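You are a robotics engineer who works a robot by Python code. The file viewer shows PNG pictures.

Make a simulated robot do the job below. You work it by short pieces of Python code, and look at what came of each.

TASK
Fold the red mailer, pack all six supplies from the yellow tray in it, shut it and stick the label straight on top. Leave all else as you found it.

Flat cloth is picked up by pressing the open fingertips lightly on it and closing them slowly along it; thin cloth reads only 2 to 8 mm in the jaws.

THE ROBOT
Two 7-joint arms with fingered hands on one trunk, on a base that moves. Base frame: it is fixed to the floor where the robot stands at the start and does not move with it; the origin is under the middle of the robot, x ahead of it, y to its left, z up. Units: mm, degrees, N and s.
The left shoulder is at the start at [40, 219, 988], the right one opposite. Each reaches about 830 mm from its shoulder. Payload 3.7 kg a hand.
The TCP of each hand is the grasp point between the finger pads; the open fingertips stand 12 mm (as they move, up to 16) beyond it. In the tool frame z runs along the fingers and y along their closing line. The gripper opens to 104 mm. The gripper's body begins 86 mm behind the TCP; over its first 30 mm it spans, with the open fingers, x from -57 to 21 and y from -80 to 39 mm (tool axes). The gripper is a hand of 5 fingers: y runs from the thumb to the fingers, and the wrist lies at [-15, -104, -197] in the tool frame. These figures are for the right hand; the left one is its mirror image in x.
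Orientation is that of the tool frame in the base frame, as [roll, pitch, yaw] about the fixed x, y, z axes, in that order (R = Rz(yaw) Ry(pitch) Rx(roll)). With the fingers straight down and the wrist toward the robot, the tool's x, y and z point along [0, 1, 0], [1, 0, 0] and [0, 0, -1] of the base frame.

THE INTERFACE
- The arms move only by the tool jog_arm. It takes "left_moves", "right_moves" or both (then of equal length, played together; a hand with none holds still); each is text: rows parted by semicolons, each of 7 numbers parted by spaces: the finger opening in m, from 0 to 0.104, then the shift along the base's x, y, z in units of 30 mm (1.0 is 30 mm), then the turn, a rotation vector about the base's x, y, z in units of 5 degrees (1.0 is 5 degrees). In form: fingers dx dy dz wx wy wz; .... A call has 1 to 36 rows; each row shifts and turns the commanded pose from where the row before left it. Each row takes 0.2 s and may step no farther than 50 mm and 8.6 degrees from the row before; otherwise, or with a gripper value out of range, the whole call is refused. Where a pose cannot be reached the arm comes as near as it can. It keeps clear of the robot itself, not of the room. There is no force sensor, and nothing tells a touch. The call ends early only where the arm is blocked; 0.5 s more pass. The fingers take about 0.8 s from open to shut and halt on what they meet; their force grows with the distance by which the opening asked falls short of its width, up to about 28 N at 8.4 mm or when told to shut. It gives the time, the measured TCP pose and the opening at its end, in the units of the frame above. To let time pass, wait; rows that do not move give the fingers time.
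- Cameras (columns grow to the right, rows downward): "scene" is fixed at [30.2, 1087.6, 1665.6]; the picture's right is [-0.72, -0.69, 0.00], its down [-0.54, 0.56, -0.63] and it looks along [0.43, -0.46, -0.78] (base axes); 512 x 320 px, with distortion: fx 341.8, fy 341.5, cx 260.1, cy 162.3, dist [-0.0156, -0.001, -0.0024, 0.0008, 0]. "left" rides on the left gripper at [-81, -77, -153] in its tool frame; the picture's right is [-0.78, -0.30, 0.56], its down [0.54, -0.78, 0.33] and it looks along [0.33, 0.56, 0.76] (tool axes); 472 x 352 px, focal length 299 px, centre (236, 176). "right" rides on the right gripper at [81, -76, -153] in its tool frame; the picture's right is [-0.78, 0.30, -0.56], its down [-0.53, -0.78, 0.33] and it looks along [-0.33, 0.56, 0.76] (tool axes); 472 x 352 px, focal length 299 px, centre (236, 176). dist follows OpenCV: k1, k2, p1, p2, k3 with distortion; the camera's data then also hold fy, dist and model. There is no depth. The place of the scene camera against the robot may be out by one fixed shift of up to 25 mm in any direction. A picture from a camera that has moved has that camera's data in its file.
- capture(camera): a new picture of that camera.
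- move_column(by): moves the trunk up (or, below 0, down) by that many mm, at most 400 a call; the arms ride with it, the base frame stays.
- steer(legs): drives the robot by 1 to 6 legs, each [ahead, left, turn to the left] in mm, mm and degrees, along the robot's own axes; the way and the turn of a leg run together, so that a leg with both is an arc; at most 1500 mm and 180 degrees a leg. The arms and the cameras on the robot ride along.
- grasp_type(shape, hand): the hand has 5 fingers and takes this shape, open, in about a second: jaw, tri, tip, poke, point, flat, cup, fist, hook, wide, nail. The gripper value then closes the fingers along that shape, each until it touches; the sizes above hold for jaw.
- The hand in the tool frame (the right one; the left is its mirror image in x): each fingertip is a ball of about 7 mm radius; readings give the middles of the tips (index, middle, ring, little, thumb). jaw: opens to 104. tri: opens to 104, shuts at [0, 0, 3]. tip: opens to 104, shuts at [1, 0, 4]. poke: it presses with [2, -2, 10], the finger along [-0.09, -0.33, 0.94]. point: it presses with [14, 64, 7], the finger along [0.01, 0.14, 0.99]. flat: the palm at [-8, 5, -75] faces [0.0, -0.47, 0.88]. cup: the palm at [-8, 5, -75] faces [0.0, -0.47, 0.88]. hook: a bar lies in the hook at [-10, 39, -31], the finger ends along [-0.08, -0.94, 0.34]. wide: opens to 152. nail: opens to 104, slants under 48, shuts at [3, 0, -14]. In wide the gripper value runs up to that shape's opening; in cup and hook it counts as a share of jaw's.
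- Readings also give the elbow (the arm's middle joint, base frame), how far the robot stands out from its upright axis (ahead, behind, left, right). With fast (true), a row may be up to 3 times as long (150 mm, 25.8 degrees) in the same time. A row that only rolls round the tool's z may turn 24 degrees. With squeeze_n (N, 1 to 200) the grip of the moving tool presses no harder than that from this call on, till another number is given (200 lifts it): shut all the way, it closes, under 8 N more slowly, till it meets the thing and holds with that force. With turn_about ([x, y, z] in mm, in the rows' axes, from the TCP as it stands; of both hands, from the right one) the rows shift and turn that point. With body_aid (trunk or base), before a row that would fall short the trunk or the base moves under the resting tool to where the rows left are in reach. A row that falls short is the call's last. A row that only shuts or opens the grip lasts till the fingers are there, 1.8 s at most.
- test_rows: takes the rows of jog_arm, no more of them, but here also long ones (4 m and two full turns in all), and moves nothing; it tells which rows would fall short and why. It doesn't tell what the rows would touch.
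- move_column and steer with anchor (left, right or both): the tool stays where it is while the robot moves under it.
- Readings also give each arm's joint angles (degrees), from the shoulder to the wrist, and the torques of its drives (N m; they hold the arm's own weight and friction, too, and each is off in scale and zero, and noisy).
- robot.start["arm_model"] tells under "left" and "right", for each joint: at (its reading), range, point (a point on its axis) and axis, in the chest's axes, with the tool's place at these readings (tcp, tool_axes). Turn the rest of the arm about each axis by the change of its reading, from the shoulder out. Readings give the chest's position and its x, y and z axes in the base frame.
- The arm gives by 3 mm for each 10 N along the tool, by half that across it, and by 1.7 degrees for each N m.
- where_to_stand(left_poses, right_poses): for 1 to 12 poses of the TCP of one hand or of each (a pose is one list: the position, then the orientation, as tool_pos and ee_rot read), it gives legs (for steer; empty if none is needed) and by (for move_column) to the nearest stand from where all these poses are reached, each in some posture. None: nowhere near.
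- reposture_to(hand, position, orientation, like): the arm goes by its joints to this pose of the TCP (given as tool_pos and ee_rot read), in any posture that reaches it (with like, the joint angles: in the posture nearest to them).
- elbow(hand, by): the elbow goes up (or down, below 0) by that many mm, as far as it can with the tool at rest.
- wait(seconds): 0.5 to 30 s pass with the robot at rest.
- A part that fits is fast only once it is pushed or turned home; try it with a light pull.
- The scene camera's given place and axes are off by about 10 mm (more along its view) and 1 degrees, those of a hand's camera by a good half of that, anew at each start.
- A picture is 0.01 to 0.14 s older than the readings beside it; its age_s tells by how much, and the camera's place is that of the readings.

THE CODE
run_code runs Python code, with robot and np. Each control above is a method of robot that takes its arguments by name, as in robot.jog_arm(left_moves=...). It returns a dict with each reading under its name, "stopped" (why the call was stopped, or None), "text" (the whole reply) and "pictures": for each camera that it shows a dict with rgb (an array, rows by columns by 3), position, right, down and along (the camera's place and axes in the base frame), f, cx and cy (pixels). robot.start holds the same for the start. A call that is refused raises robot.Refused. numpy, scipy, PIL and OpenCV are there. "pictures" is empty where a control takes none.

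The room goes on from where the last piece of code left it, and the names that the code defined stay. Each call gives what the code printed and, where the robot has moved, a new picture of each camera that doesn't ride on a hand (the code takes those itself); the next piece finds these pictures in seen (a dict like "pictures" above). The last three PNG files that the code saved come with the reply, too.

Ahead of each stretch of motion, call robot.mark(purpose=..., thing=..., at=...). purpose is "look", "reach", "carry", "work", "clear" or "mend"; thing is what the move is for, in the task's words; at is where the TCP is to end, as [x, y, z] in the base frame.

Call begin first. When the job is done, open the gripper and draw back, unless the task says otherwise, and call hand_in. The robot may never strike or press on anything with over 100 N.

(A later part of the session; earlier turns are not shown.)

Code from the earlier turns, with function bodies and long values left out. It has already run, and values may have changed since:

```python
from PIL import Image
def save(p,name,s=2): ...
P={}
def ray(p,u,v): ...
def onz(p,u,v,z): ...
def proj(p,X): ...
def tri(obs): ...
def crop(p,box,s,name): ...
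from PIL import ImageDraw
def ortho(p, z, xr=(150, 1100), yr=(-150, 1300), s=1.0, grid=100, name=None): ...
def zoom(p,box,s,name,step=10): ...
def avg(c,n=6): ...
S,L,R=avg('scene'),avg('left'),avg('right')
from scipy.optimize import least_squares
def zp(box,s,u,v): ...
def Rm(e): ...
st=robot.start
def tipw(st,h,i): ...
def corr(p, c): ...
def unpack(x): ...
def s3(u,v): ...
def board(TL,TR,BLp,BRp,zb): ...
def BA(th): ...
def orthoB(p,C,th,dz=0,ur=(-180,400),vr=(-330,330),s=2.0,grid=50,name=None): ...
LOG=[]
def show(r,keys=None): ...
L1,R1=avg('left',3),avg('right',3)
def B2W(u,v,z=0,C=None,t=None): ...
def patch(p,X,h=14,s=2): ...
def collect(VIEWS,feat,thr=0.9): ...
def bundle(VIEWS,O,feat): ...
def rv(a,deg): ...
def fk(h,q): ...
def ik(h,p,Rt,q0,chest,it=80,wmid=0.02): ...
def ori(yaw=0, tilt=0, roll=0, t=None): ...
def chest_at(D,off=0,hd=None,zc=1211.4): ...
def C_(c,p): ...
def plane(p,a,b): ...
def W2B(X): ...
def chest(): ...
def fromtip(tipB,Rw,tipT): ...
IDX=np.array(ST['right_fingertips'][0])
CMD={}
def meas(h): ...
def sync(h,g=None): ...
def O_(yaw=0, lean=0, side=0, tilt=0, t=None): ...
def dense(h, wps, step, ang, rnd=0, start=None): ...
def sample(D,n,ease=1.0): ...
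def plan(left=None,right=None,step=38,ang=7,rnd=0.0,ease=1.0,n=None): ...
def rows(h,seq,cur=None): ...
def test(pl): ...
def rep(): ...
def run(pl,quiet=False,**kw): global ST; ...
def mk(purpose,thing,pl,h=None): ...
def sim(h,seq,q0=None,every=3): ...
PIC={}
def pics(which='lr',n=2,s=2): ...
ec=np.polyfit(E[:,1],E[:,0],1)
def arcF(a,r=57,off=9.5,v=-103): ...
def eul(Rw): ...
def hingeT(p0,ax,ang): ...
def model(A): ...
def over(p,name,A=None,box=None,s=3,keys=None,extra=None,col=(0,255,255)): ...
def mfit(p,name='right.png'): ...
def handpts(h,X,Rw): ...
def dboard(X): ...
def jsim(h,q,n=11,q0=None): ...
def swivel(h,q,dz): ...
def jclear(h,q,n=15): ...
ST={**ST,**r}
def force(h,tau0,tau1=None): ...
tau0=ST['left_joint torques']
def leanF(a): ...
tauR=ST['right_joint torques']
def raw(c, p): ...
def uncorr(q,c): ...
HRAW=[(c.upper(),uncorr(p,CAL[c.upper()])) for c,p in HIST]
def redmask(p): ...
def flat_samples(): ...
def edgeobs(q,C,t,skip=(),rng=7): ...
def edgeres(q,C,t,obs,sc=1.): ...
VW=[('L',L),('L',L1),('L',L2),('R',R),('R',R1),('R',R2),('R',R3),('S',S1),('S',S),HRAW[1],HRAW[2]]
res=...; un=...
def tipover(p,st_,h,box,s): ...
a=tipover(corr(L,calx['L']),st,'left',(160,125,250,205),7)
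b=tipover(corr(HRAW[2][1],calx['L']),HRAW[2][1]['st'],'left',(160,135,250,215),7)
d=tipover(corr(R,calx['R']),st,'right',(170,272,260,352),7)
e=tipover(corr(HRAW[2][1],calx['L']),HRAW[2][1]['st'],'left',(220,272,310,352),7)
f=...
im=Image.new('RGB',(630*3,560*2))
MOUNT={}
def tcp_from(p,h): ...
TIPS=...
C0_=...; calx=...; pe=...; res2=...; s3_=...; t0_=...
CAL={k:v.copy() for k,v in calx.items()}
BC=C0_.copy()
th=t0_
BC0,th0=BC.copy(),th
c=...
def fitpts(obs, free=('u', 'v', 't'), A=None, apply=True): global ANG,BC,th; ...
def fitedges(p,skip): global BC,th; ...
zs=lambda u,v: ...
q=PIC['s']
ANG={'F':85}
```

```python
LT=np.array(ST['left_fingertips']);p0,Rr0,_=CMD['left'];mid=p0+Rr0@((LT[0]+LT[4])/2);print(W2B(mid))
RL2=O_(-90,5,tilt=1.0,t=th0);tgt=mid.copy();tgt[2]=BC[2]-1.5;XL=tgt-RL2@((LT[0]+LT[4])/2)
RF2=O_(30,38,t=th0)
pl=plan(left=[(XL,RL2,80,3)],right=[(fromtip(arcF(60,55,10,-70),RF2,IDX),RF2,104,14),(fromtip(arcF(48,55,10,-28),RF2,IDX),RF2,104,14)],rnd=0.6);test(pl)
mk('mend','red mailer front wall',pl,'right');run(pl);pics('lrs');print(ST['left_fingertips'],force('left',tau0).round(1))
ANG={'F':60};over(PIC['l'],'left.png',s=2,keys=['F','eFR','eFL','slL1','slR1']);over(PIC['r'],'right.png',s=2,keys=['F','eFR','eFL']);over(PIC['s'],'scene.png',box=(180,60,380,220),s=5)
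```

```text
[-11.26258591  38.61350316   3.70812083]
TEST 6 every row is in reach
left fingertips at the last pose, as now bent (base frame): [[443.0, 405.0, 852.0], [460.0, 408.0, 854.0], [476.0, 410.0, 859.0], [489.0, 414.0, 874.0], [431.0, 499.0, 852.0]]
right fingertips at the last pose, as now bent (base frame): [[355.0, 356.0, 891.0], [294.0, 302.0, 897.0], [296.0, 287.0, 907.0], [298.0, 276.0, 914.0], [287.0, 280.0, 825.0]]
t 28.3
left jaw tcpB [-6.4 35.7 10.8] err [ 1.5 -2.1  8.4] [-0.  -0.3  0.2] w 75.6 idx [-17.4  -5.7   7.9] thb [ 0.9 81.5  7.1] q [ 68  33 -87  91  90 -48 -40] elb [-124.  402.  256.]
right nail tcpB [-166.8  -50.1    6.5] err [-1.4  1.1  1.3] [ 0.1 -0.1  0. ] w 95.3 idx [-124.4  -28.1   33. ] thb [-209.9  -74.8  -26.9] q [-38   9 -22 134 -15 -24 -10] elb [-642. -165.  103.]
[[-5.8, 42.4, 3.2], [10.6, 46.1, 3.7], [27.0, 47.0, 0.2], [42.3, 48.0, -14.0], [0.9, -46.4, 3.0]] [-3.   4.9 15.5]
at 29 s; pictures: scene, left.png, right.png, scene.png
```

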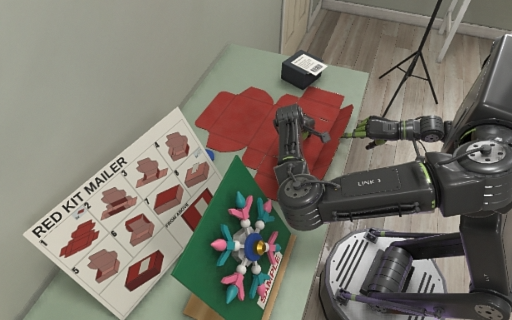

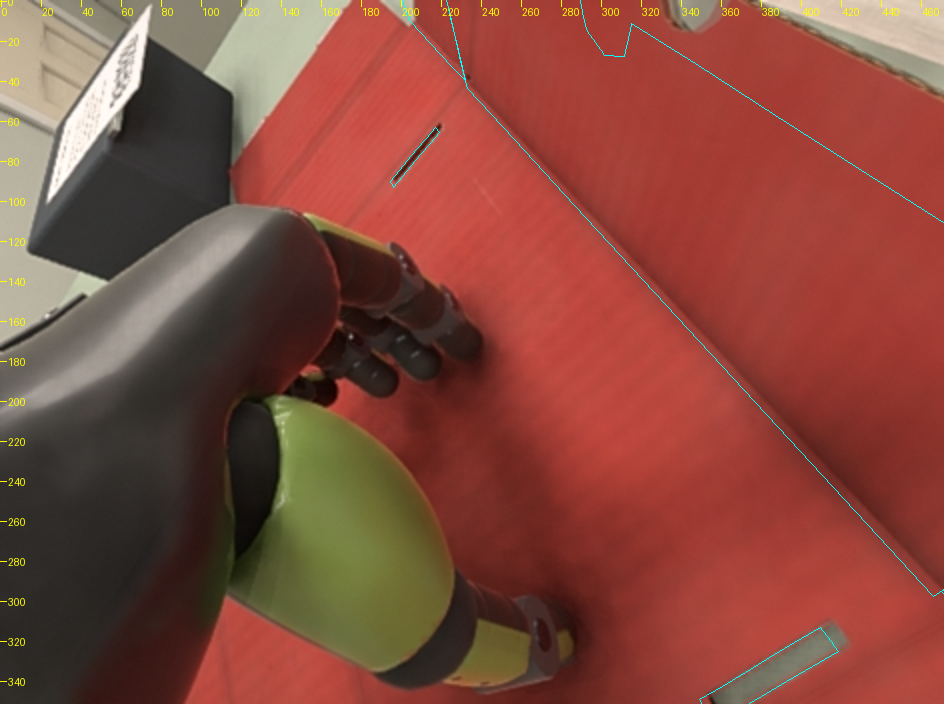

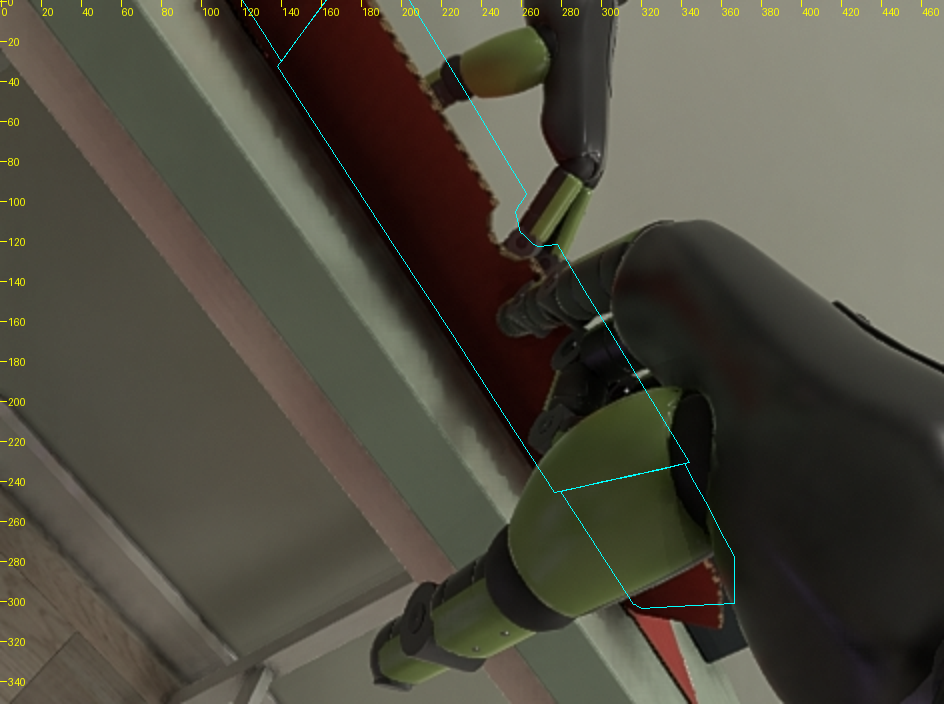

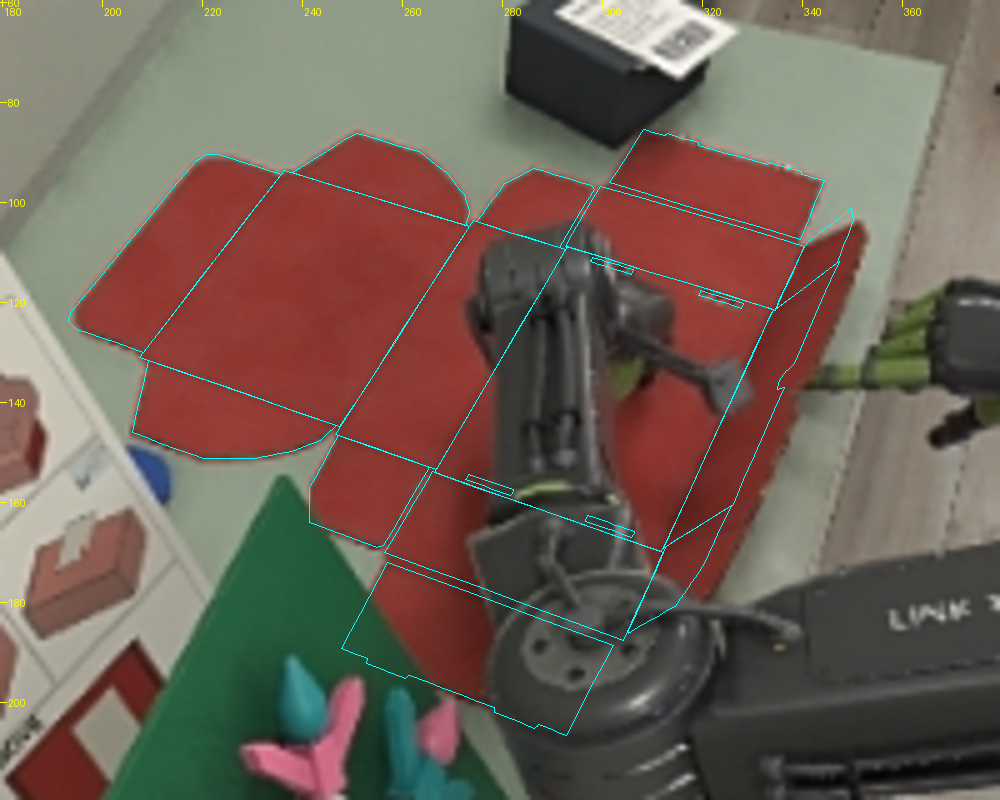

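```python
print(ST['right_fingertips'],ST['right_joint torques'],force('right',tauR).round(1))
q=PIC['s'];z5=lambda u,v:zp((180,60),5,u,v)
fitpts([(q,('eFR',3),z5(861,221)),(PIC['l'],('F',4),(335,12))],free=('F',))
over(PIC['r'],'right.png',s=5,box=(180,60,380,340),keys=['F','eFR']);over(PIC['s'],'scene.png',box=(280,80,400,200),s=8)
```

```text
[[0.2, 54.5, 3.4], [-8.6, -4.3, -46.9], [-24.8, -6.6, -56.2], [-37.5, -8.3, -61.7], [-0.4, -59.8, 2.0]] [-2.09, 1.14, -1.02, 9.31, 0.21, 0.84, 0.05] [-7.1 -2.  -0.6]
{'F': np.float64(43.0)} res [ 1.   0.6 -0.   6.1]
pose [460.  419.2 853.6] 18.75
at 29 s; pictures: right.png, scene.png
```

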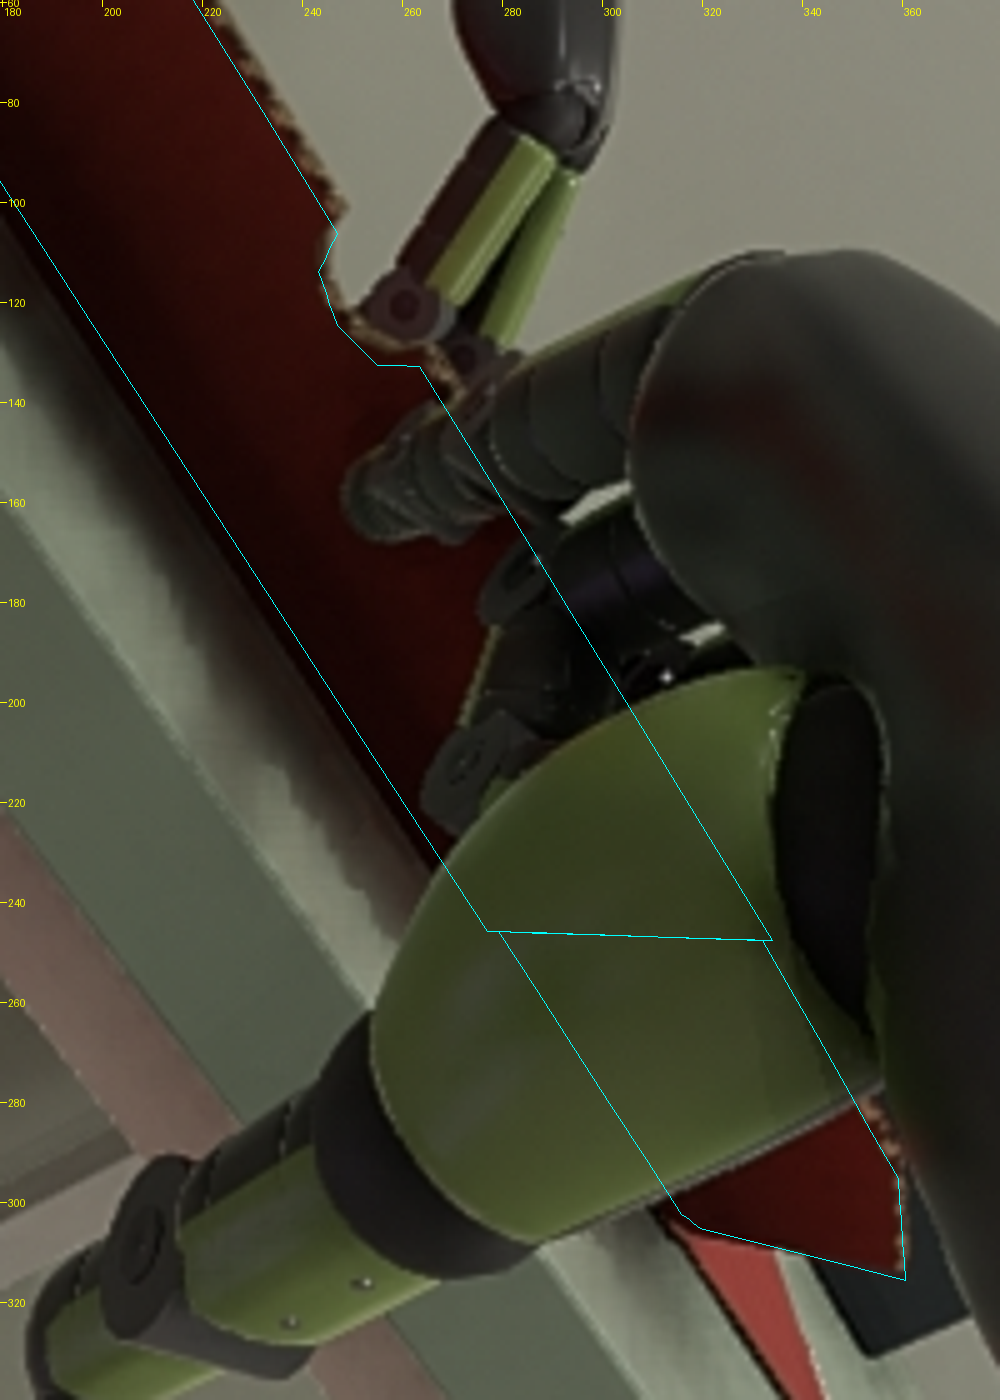

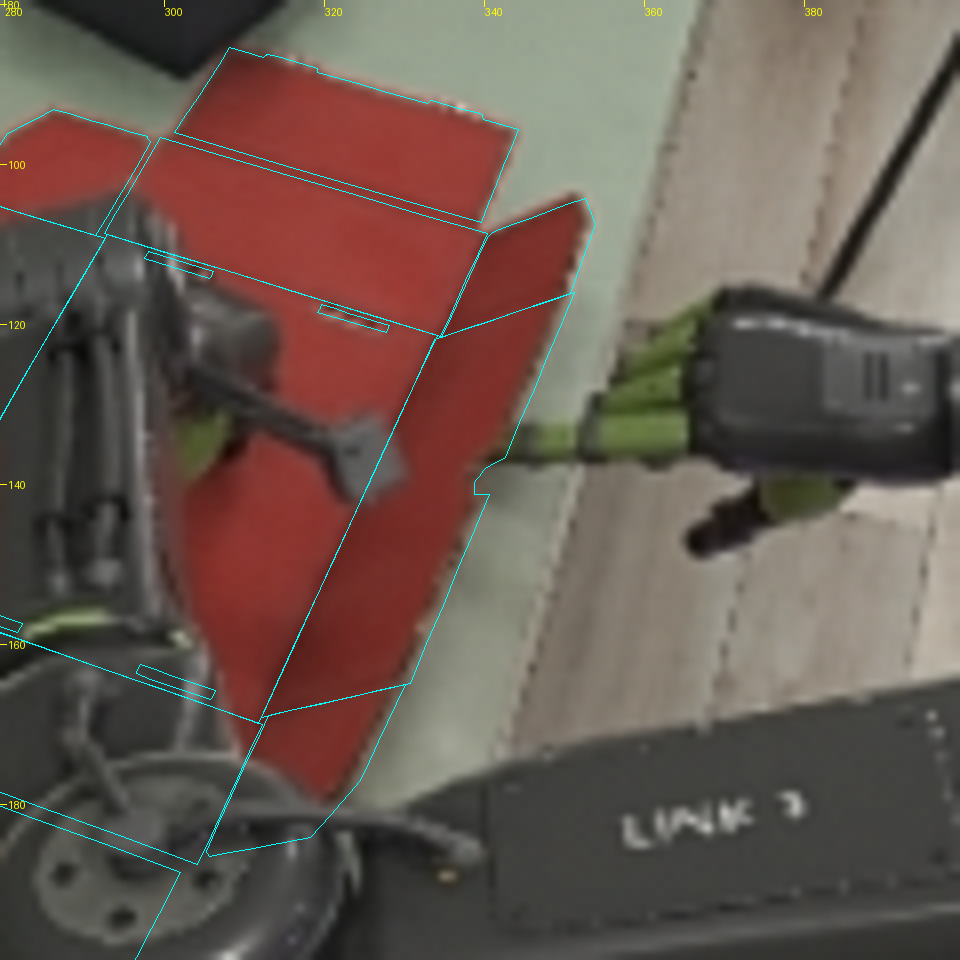

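```python
def hingeT(p0,ax,ang):
    Q=rv(ax,ang);p0=np.array(p0,float)+[0,0,-1.5];return lambda X:(np.asarray(X,float)-p0)@Q.T+p0
def arcF(a,r=53,off=8.5,v=-28): 
    a=np.radians(a);return (-76.5-r*np.cos(a)-off*np.sin(a),v,r*np.sin(a)-off*np.cos(a)-1.5)
lf=lambda a:np.interp(a,[48,75,110,130],[38,34,24,20])
wp=[(fromtip(arcF(a),O_(30,lf(a),t=th0),IDX),O_(30,lf(a),t=th0),104,10) for a in range(58,129,5)]
pl=plan(right=wp);test(pl)
mk('work','fold up red mailer front wall',pl);run(pl);pics('lrs');print(ST['right_fingertips'],ST['left_fingertips'],force('left',tau0).round(1))
ANG={'F':126};over(PIC['l'],'left.png',s=2,keys=['F','eFR','eFL','slL1','slR1']);over(PIC['r'],'right.png',s=2,keys=['F','eFR','eFL']);over(PIC['s'],'scene.png',box=(180,60,380,220),s=5)
```

```text
TEST 9 every row is in reach
right fingertips at the last pose, as now bent (base frame): [[421.0, 376.0, 900.0], [366.0, 326.0, 928.0], [371.0, 311.0, 939.0], [375.0, 301.0, 946.0], [338.0, 300.0, 864.0]]
t 32.0
left jaw tcpB [-5.8 34.  10.1] err [ 2.1 -3.8  7.7] [ 0.1 -0.3  0.2] w 79.2 idx [-17.2 -10.2   6.4] thb [ 2.  81.6  6.6] q [ 68  32 -87  91  90 -48 -40] elb [-122.  401.  253.]
right nail tcpB [-103.9  -50.1   31.9] err [-1.9  0.2  1.5] [ 0.2 -0.3  0.1] w 104.2 idx [-52.4 -28.4  47.7] thb [-155.   -73.8   11.8] q [ -7  14 -28 135  -2 -68   0] elb [-490. -212.   48.]
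[[-0.8, 58.0, 2.4], [-8.6, -4.3, -46.9], [-24.8, -6.6, -56.2], [-37.5, -8.3, -61.7], [-0.4, -59.8, 2.0]] [[-5.9, 45.2, 3.9], [10.6, 46.1, 3.7], [27.0, 47.0, 0.2], [42.3, 48.0, -14.0], [1.2, -48.3, 2.9]] [-2.1  1.1 13.5]
at 32 s; pictures: scene, left.png, right.png, scene.png
```

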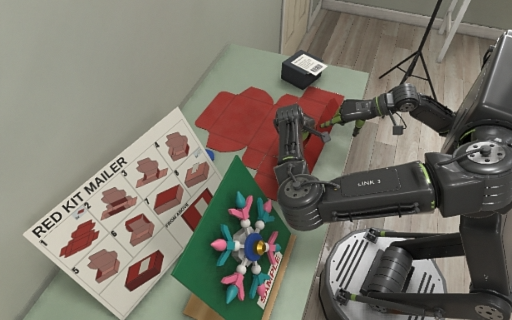

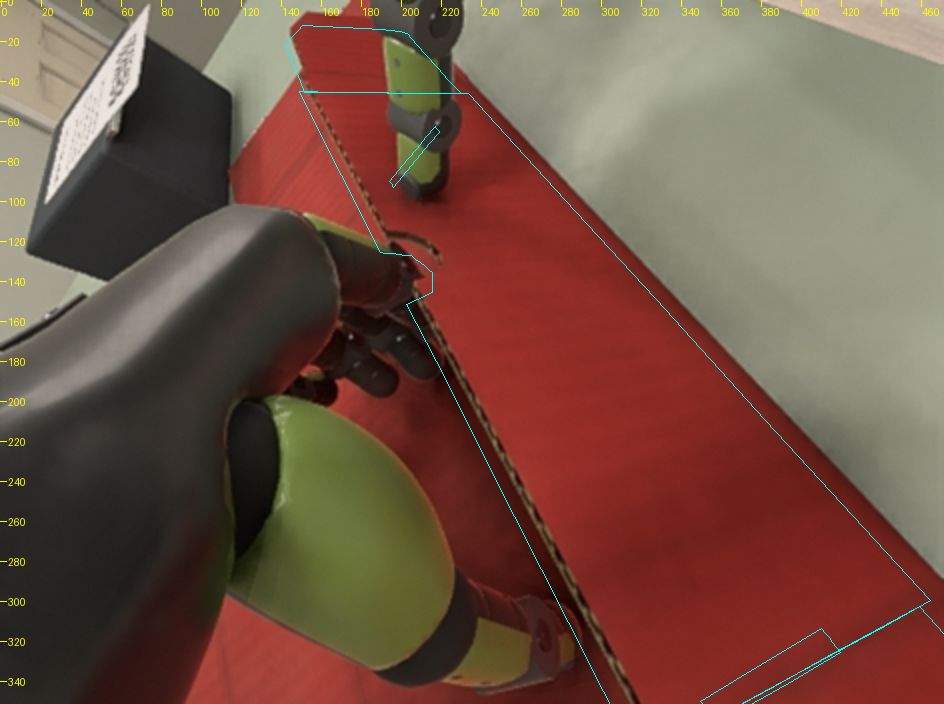

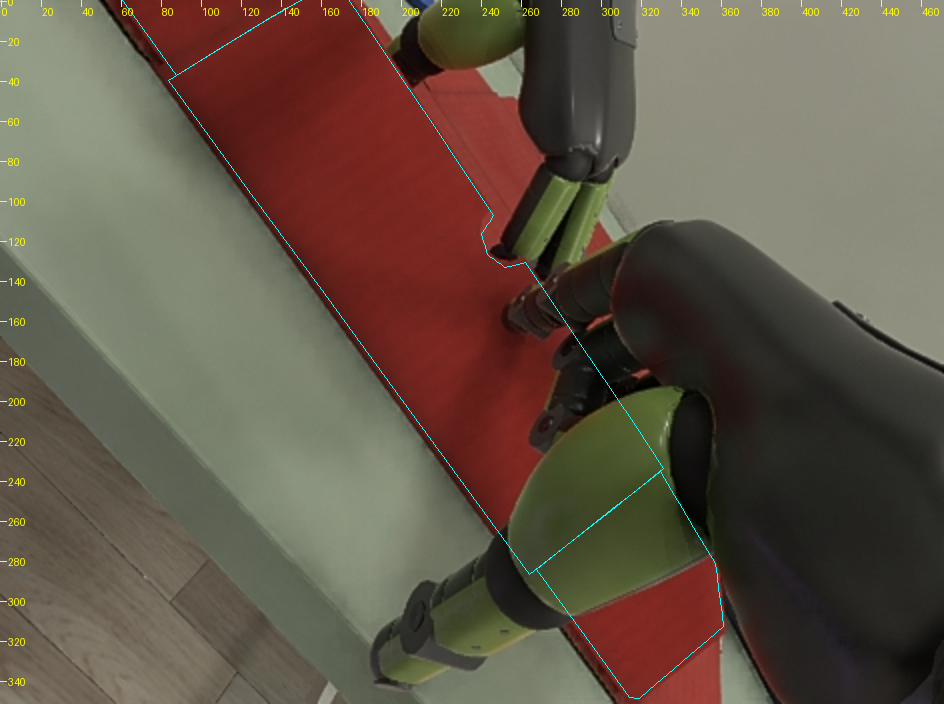

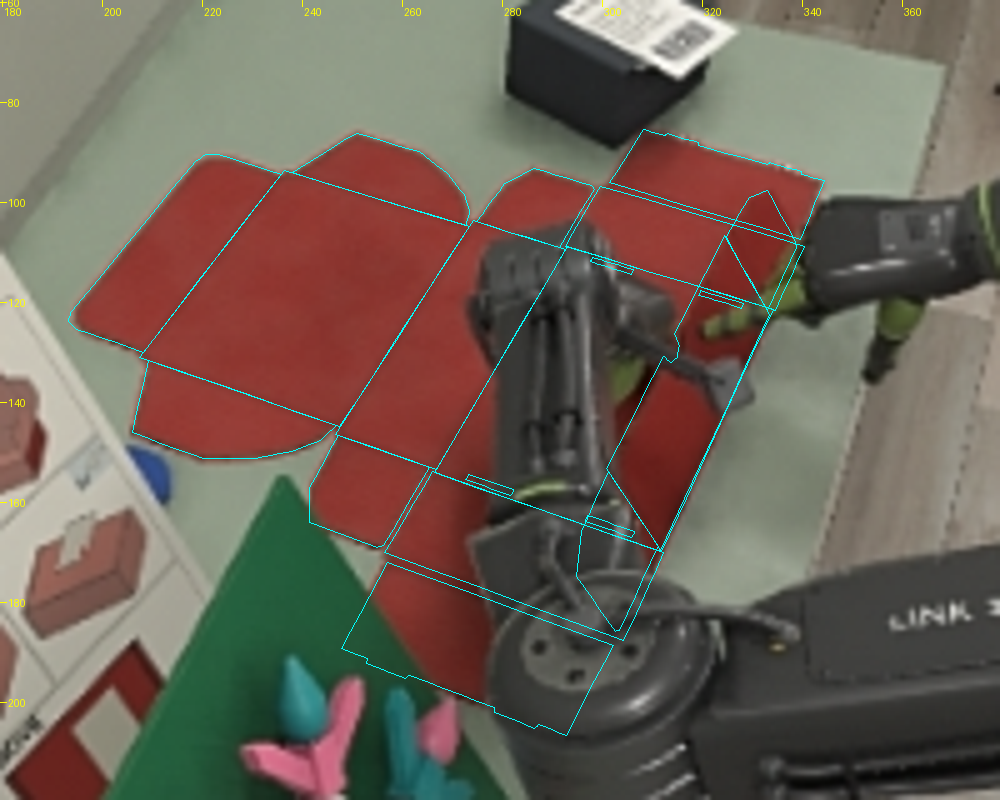

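```python
Rw=O_(30,24,t=th0)
wp=[(fromtip(arcF(a,55),O_(30,lf(a),t=th0),IDX),O_(30,lf(a),t=th0),104,16) for a in (112,100,88)]+[(fromtip((-112,-28,62),Rw,IDX),Rw,104,16)]
pl=plan(right=wp,rnd=0.4);test(pl)
mk('clear','red mailer front wall',pl);run(pl);pics('lrs')
ANG={'F':85};over(PIC['l'],'left.png',s=2,keys=['F','eFR','eFL','slL1','slR1']);over(PIC['r'],'right.png',s=2,keys=['F','eFR','eFL']);over(PIC['s'],'scene.png',box=(180,60,380,220),s=5)
```

```text
TEST 6 right hand would fall short: row 6 (row 6: joint 4 at its end (1 is at the shoulder); short by 6.0 mm and 1.0 degrees; the last pose is in reach with the trunk moved by -350.0 mm; with body_aid the robot looks for a place from which the rows are in reach)
right fingertips at the last pose, as now bent (base frame): [[364.0, 357.0, 917.0], [306.0, 306.0, 941.0], [311.0, 291.0, 951.0], [314.0, 280.0, 959.0], [282.0, 281.0, 875.0]]
t 34.3
left jaw tcpB [-5.7 34.1 10.1] err [ 2.1 -3.7  7.7] [ 0.1 -0.3  0.2] w 79.2 idx [-17.1 -10.1   6.4] thb [ 2.  81.7  6.6] q [ 68  32 -87  91  90 -48 -40] elb [-122.  401.  253.]
right nail tcpB [-156.1  -50.1   40.6] err [ 6.3  0.4 -3.3] [-0.3 -1.6  0. ] w 96.6 idx [-108.   -27.9   58.6] thb [-205.3  -74.1   16.6] q [-21  17 -30 144 -11 -59   1] elb [-562. -217.   68.]
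at 34 s; pictures: scene, left.png, right.png, scene.png
```

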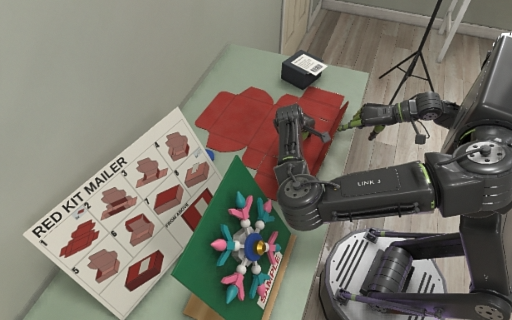

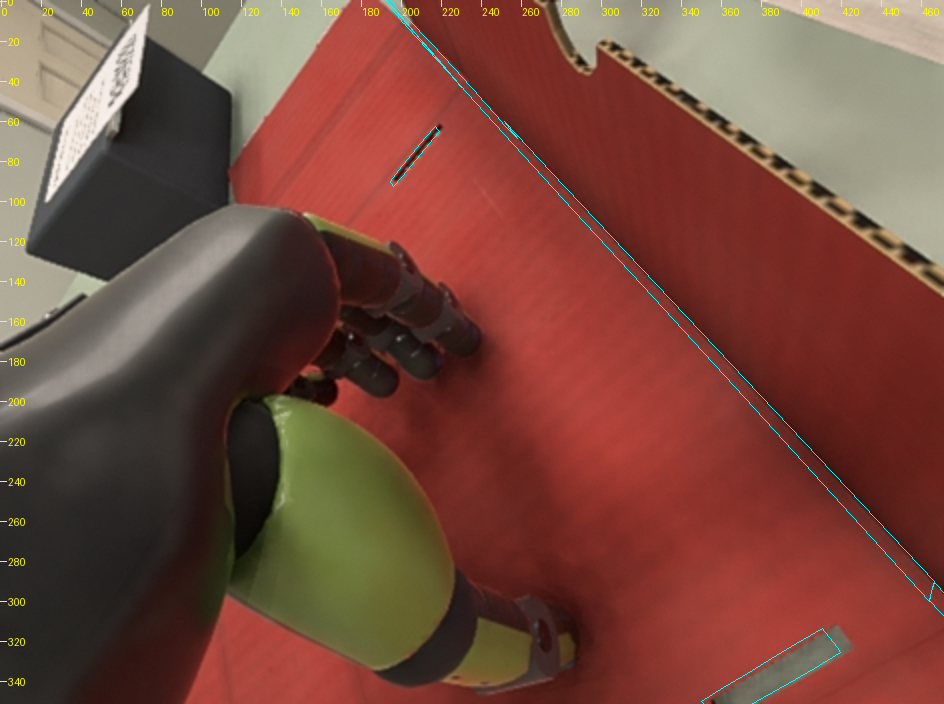

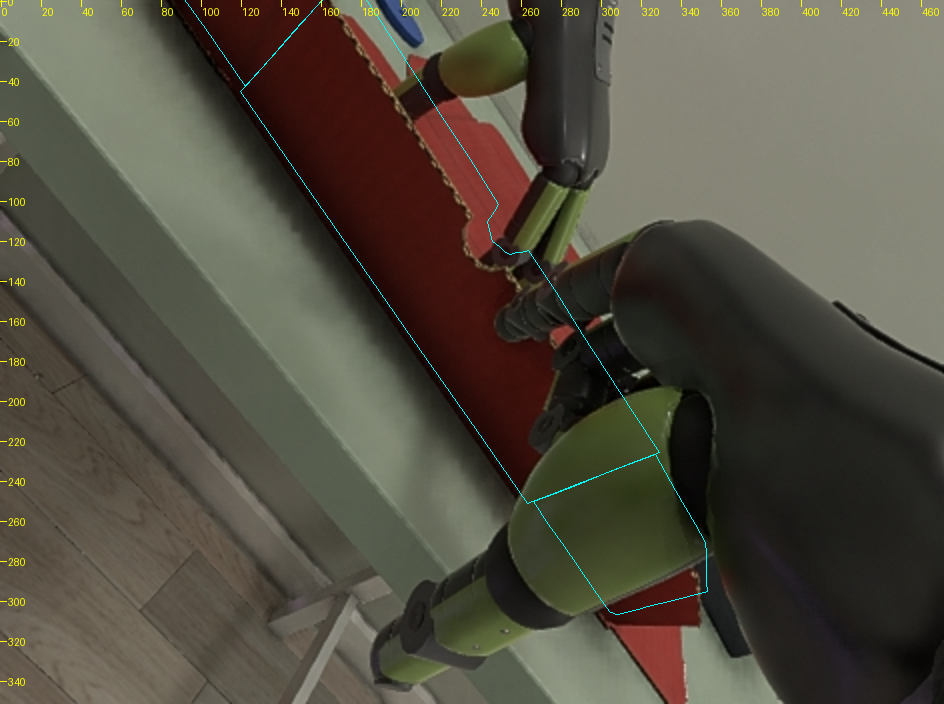

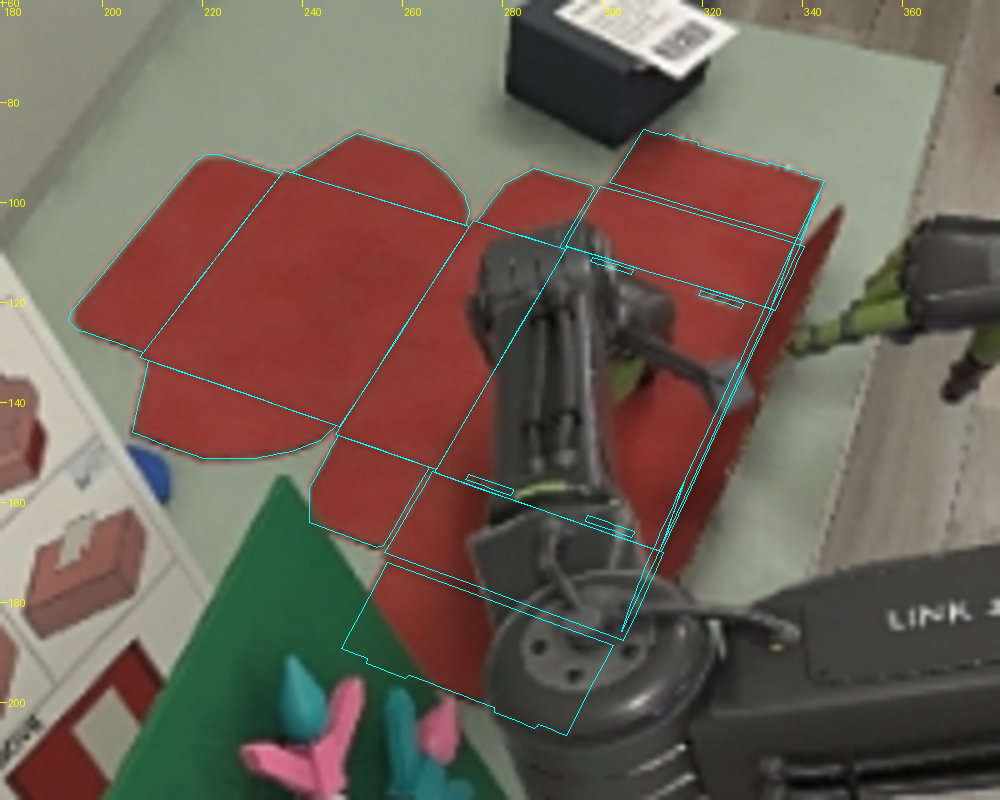

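```python
Rw=O_(30,38,t=th0)
pl=plan(right=[(fromtip((-140,-30,36),Rw,IDX),Rw,104,14)]);test(pl)
mk('clear','red mailer front wall',pl);run(pl);pics('lrs');print(ST['right_fingertips'])
ANG={'F':60};over(PIC['l'],'left.png',s=2,keys=['F','eFR','eFL','slL1','slR1']);over(PIC['r'],'right.png',s=2,keys=['F','eFR','eFL']);over(PIC['s'],'scene.png',box=(180,60,380,220),s=5)
```

```text
TEST 5 every row is in reach
right fingertips at the last pose, as now bent (base frame): [[341.0, 346.0, 885.0], [281.0, 296.0, 894.0], [282.0, 281.0, 904.0], [284.0, 269.0, 911.0], [276.0, 275.0, 823.0]]
t 35.9
left jaw tcpB [-5.9 34.  10.1] err [ 2.  -3.8  7.7] [ 0.1 -0.3  0.2] w 79.2 idx [-17.3 -10.1   6.4] thb [ 3.  80.3  6.2] q [ 68  32 -87  91  90 -48 -40] elb [-122.  401.  253.]
right nail tcpB [-179.2  -53.7    3.7] err [ 5.5 -0.5 -3.3] [-0.4 -1.5 -0.1] w 96.3 idx [-135.6  -30.1   33.8] thb [-221.4  -78.6  -30.6] q [-39  15 -25 134 -30 -22   7] elb [-648. -198.  106.]
[[0.2, 57.9, 2.3], [-8.6, -4.3, -46.9], [-24.8, -6.6, -56.2], [-37.5, -8.3, -61.7], [-0.4, -59.8, 2.0]]
at 38 s; pictures: scene, left.png, right.png, scene.png
```

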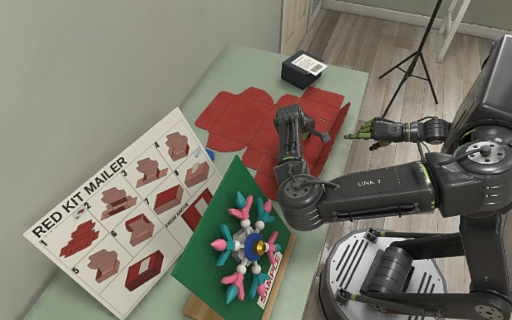

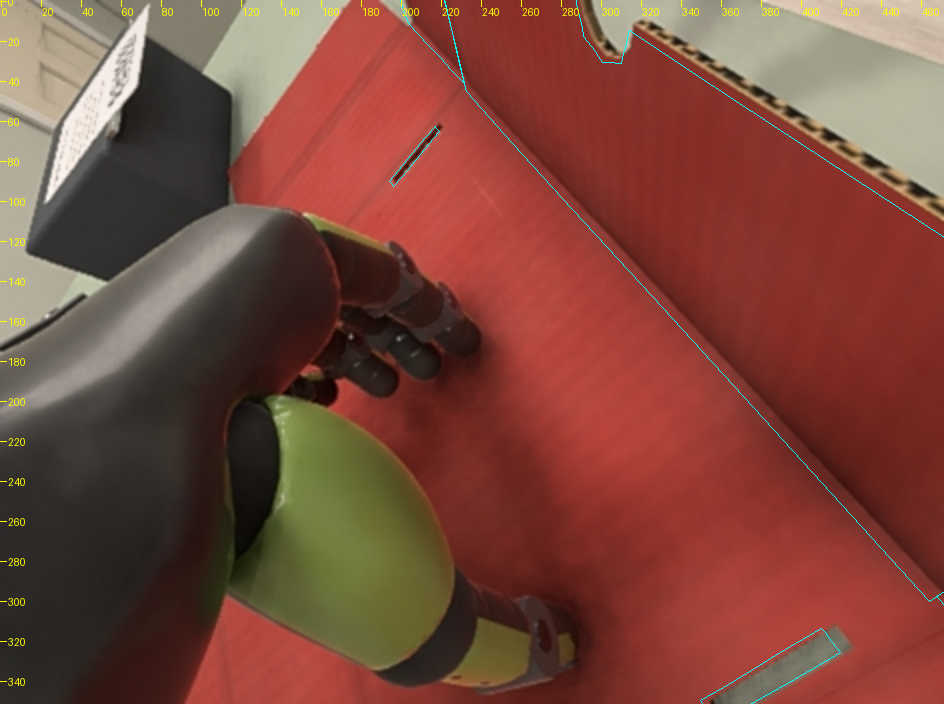

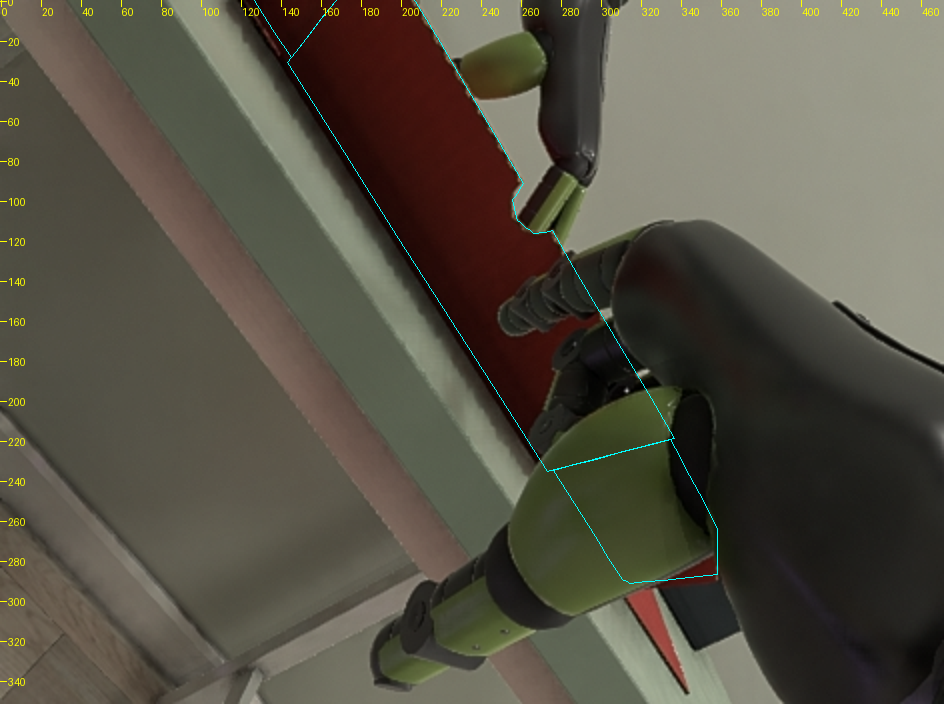

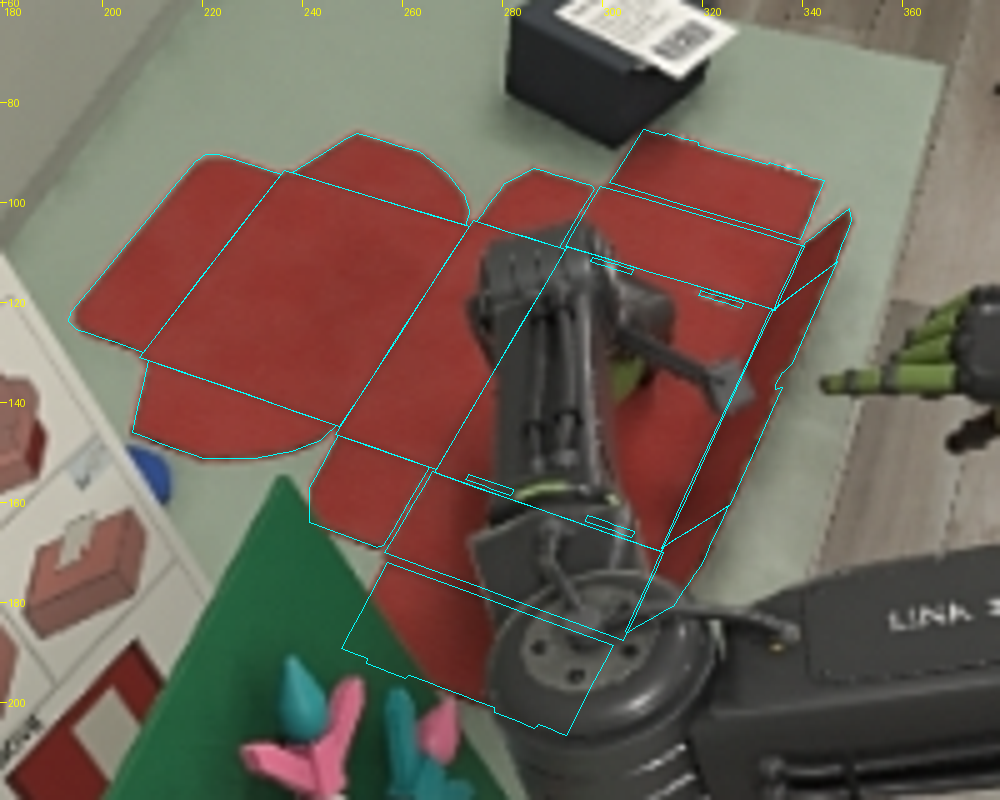

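```python
print(LOG[-2]['text'][-400:]);sync('right');ANG={'F':60}
LT=np.array([[-5.8,47.2,4.2],[-0.1,-47.8,3.2]]).mean(0);RL2=O_(-90,5,tilt=1.0)
Xup=CMD['left'][0]+[0,0,20]
pl=plan(left=[(Xup,None,80,12),(B2W(30,35,19)-RL2@LT,RL2,80,16),(B2W(30,35,-1.0)-RL2@LT,RL2,80,8)],rnd=0.5)
mk('reach','hold red mailer base down',pl);run(pl)
lf=lambda a:np.interp(a,[48,75,110,130,159],[38,35,25,17,8])
wp=[(fromtip(arcF(a),O_(30,lf(a),t=th0),IDX),O_(30,lf(a),t=th0),104,12) for a in list(range(60,159,7))+[159]]
pl=plan(right=wp);test(pl)
```

```text
(row 6: joint 4 at its end (1 is at the shoulder); short by 7.0 mm and 1.0 degrees)
right joints allow a turn about the tool's z of: [10.0, -310.0]
trunk travel left (down, up): [-449.0, 22.0]
robot x, y, heading: [-8.3, 339.4, 10.7]
stands out: [518.0, 309.0, 439.0, 372.0]
chest position: [-9.0, 338.0, 1211.8]
chest axes: [[0.9824, 0.1867, 0.0005], [-0.1867, 0.9824, -0.0001], [-0.0005, 0.0, 1.0]]
t 40.7
left jaw tcpB [32.4 30.9 11.9] err [-0.3 -3.9  9. ] [0.1 0.1 0.1] w 80.0 idx [ 26.6 -16.1   8.6] thb [33.6 81.   9.7] q [ 68  30 -85  84  89 -47 -36] elb [-121.  384.  253.]
right nail tcpB [-178.6  -53.7    3.3] err [ 0.5  0.  -0.4] [-0.   0.1 -0. ] w 96.3 idx [-135.   -30.1   33.3] thb [-220.9  -78.6  -30.9] q [-39  15 -25 134 -30 -22   7] elb [-648. -198.  106.]
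TEST 10 every row is in reach
right fingertips at the last pose, as now bent (base frame): [[440.0, 384.0, 879.0], [393.0, 335.0, 921.0], [400.0, 321.0, 930.0], [406.0, 310.0, 937.0], [352.0, 306.0, 865.0]]
at 41 s; pictures: scene
```

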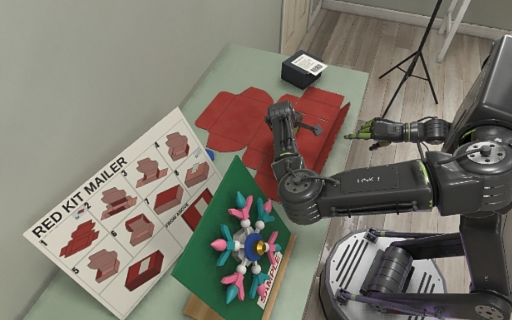

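```python
r=robot.test_rows(right_moves=rows('right',pl['right']));assert 'every row' in r['text'],r['text']
mk('work','crease red mailer front wall',pl);run(pl);pics('lrs');print(ST['right_fingertips'],ST['left_fingertips'],force('left',tau0).round(1))
ANG={'F':155};over(PIC['l'],'left.png',s=2,keys=['F','eFR','eFL','slL1','slR1']);over(PIC['r'],'right.png',s=2,keys=['F','eFR','eFL']);over(PIC['s'],'scene.png',box=(180,60,380,220),s=5)
```

```text
t 45.6
left jaw tcpB [32.  32.4 11.7] err [-0.6 -2.4  8.8] [ 0.4 -0.4  0.2] w 81.8 idx [ 26.7 -13.7   7.7] thb [34.3 78.6  7.2] q [ 69  30 -86  84  89 -46 -36] elb [-118.  388.  258.]
right nail tcpB [-87.8 -48.6  29.9] err [-4.2  1.4  8.9] [ 0.5 -1.8  0.6] w 99.9 idx [-36.5 -27.5  34.9] thb [-140.3  -71.8   18.7] q [  5  13 -27 129  10 -81   3] elb [-424. -219.   49.]
[[-0.6, 55.6, 3.6], [-8.6, -4.3, -46.9], [-24.8, -6.6, -56.2], [-37.5, -8.3, -61.7], [-0.3, -58.4, 2.4]] [[-5.8, 46.0, 4.0], [10.9, 46.7, 3.8], [27.0, 47.0, 0.2], [42.3, 48.0, -14.0], [2.0, -46.3, 4.3]] [-0.7  3.7 11.2]
at 46 s; pictures: scene, left.png, right.png, scene.png
```

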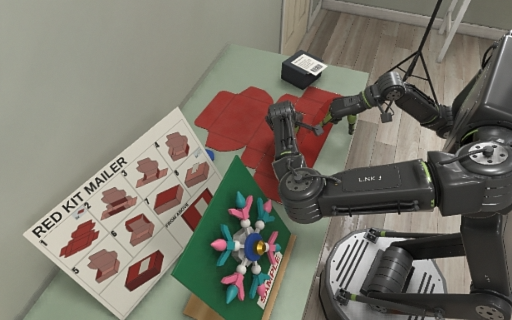

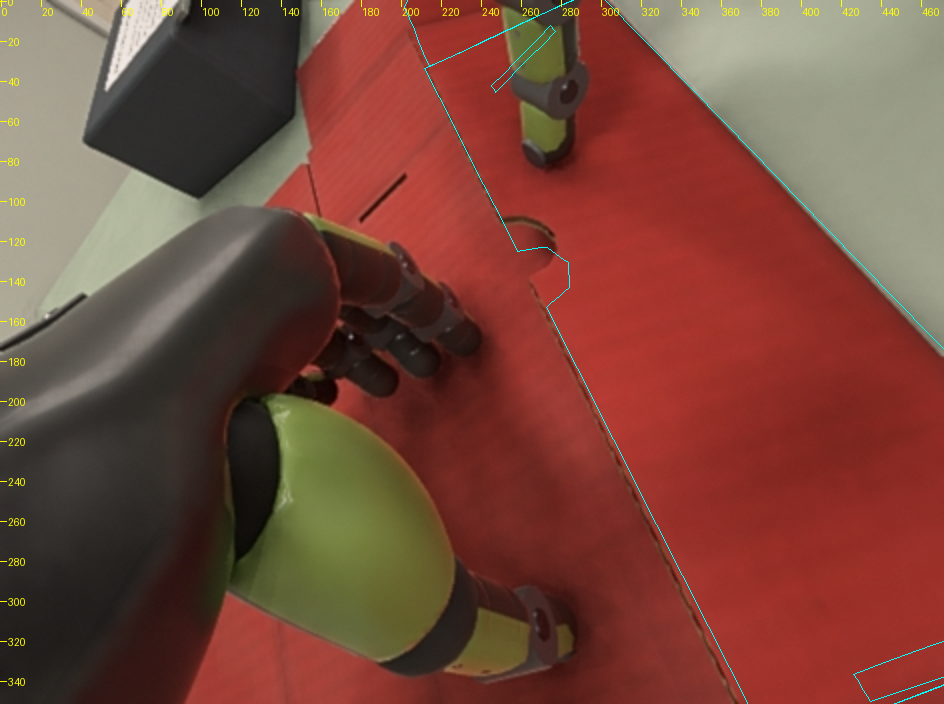

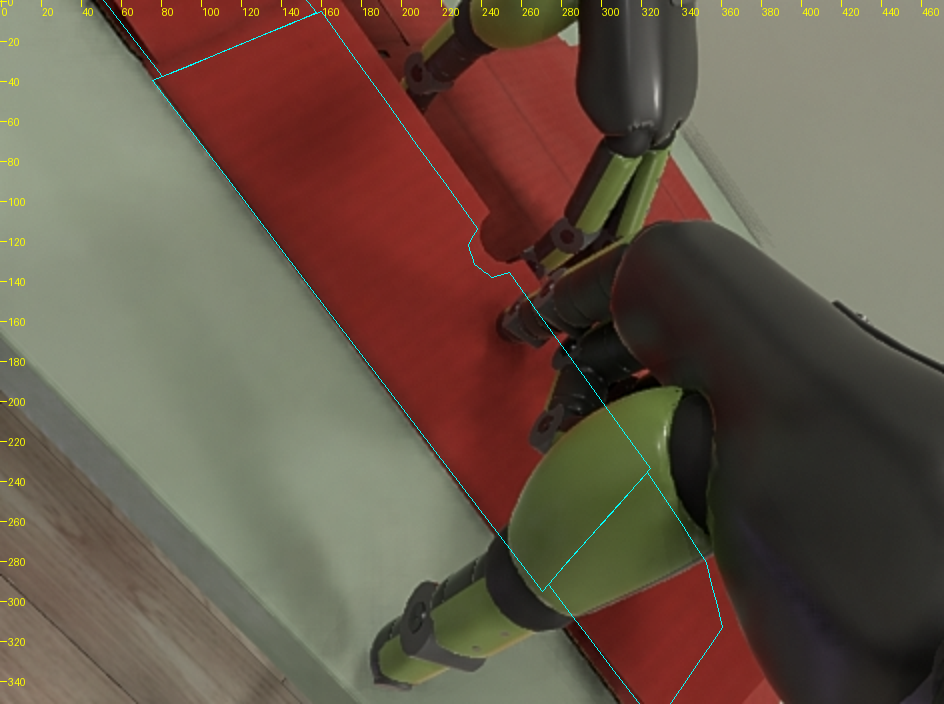

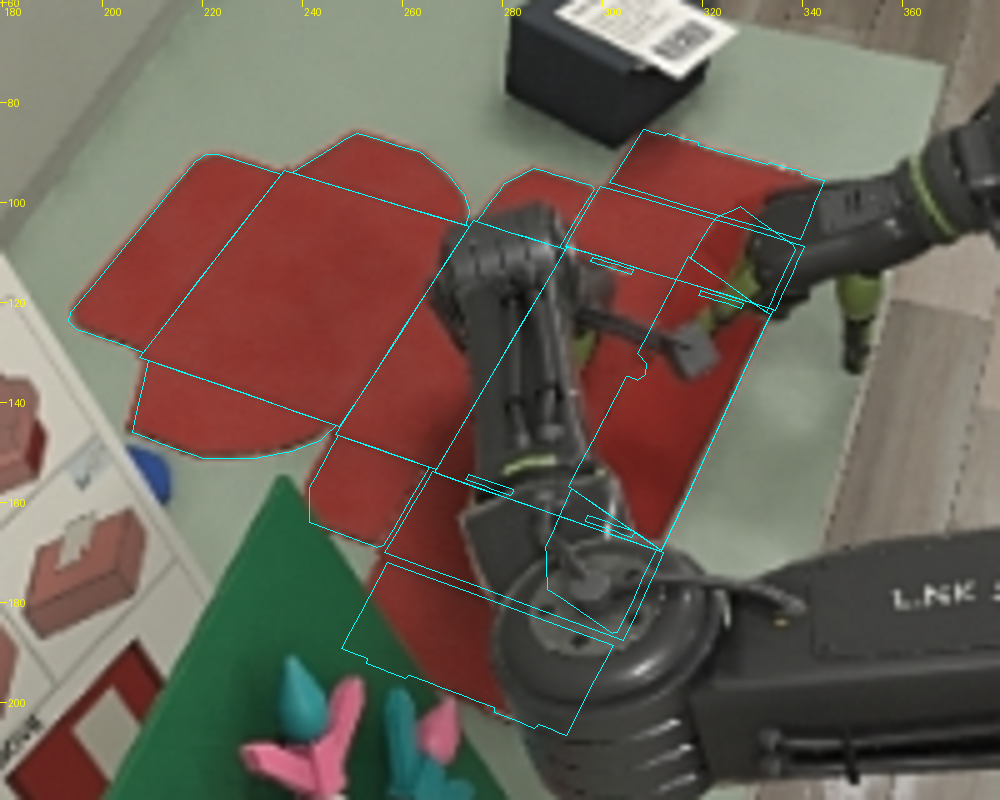

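```python
def tipwp(p,Rw,g=104,sp=None,T=None):
    w=(fromtip(p,Rw,IDX if T is None else T),Rw,g);return w+(sp,) if sp else w
wp=[tipwp(arcF(a),O_(y,l,t=th0),104,14) for a,y,l in[(145,30,12),(130,32,15),(115,35,17),(100,40,18),(86,45,18)]]+[tipwp((-92,-40,85),O_(55,12,t=th0),104,18),tipwp((-60,-100,120),O_(65,5,t=th0)),tipwp((20,-150,150),O_(75,0,t=th0))]
pl=plan(right=wp,rnd=0.5);test(pl)
r=robot.test_rows(right_moves=rows('right',pl['right']));assert 'every row' in r['text']
mk('clear','red mailer front wall',pl);run(pl);pics('lrs')
ANG={'F':80};over(PIC['l'],'left.png',s=2,keys=['F','eFR','eFL','slL1','slR1']);over(PIC['r'],'right.png',s=2);over(PIC['s'],'scene.png',box=(180,60,380,220),s=5)
```

```text
TEST 13 every row is in reach
right fingertips at the last pose, as now bent (base frame): [[527.0, 281.0, 1003.0], [532.0, 222.0, 1053.0], [548.0, 218.0, 1061.0], [560.0, 215.0, 1067.0], [519.0, 168.0, 1004.0]]
t 48.8
left jaw tcpB [34.5 30.4 10.5] err [ 1.9 -4.3  7.6] [ 0.5 -0.1  0.1] w 80.9 idx [ 28.4 -16.3   5.9] thb [34.9 78.6  7.5] q [ 69  30 -86  85  89 -46 -36] elb [-116.  386.  258.]
right nail tcpB [  -3.9 -203.   151.4] err [-1.5  0.5 -1.2] [0.1 0.5 0.3] w 97.8 idx [  18.6 -149.3  149.2] thb [ -27.2 -258.5  149.2] q [  48   34  -21   90   78 -100  -42] elb [-273. -348.  193.]
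at 51 s; pictures: scene, left.png, right.png, scene.png
```

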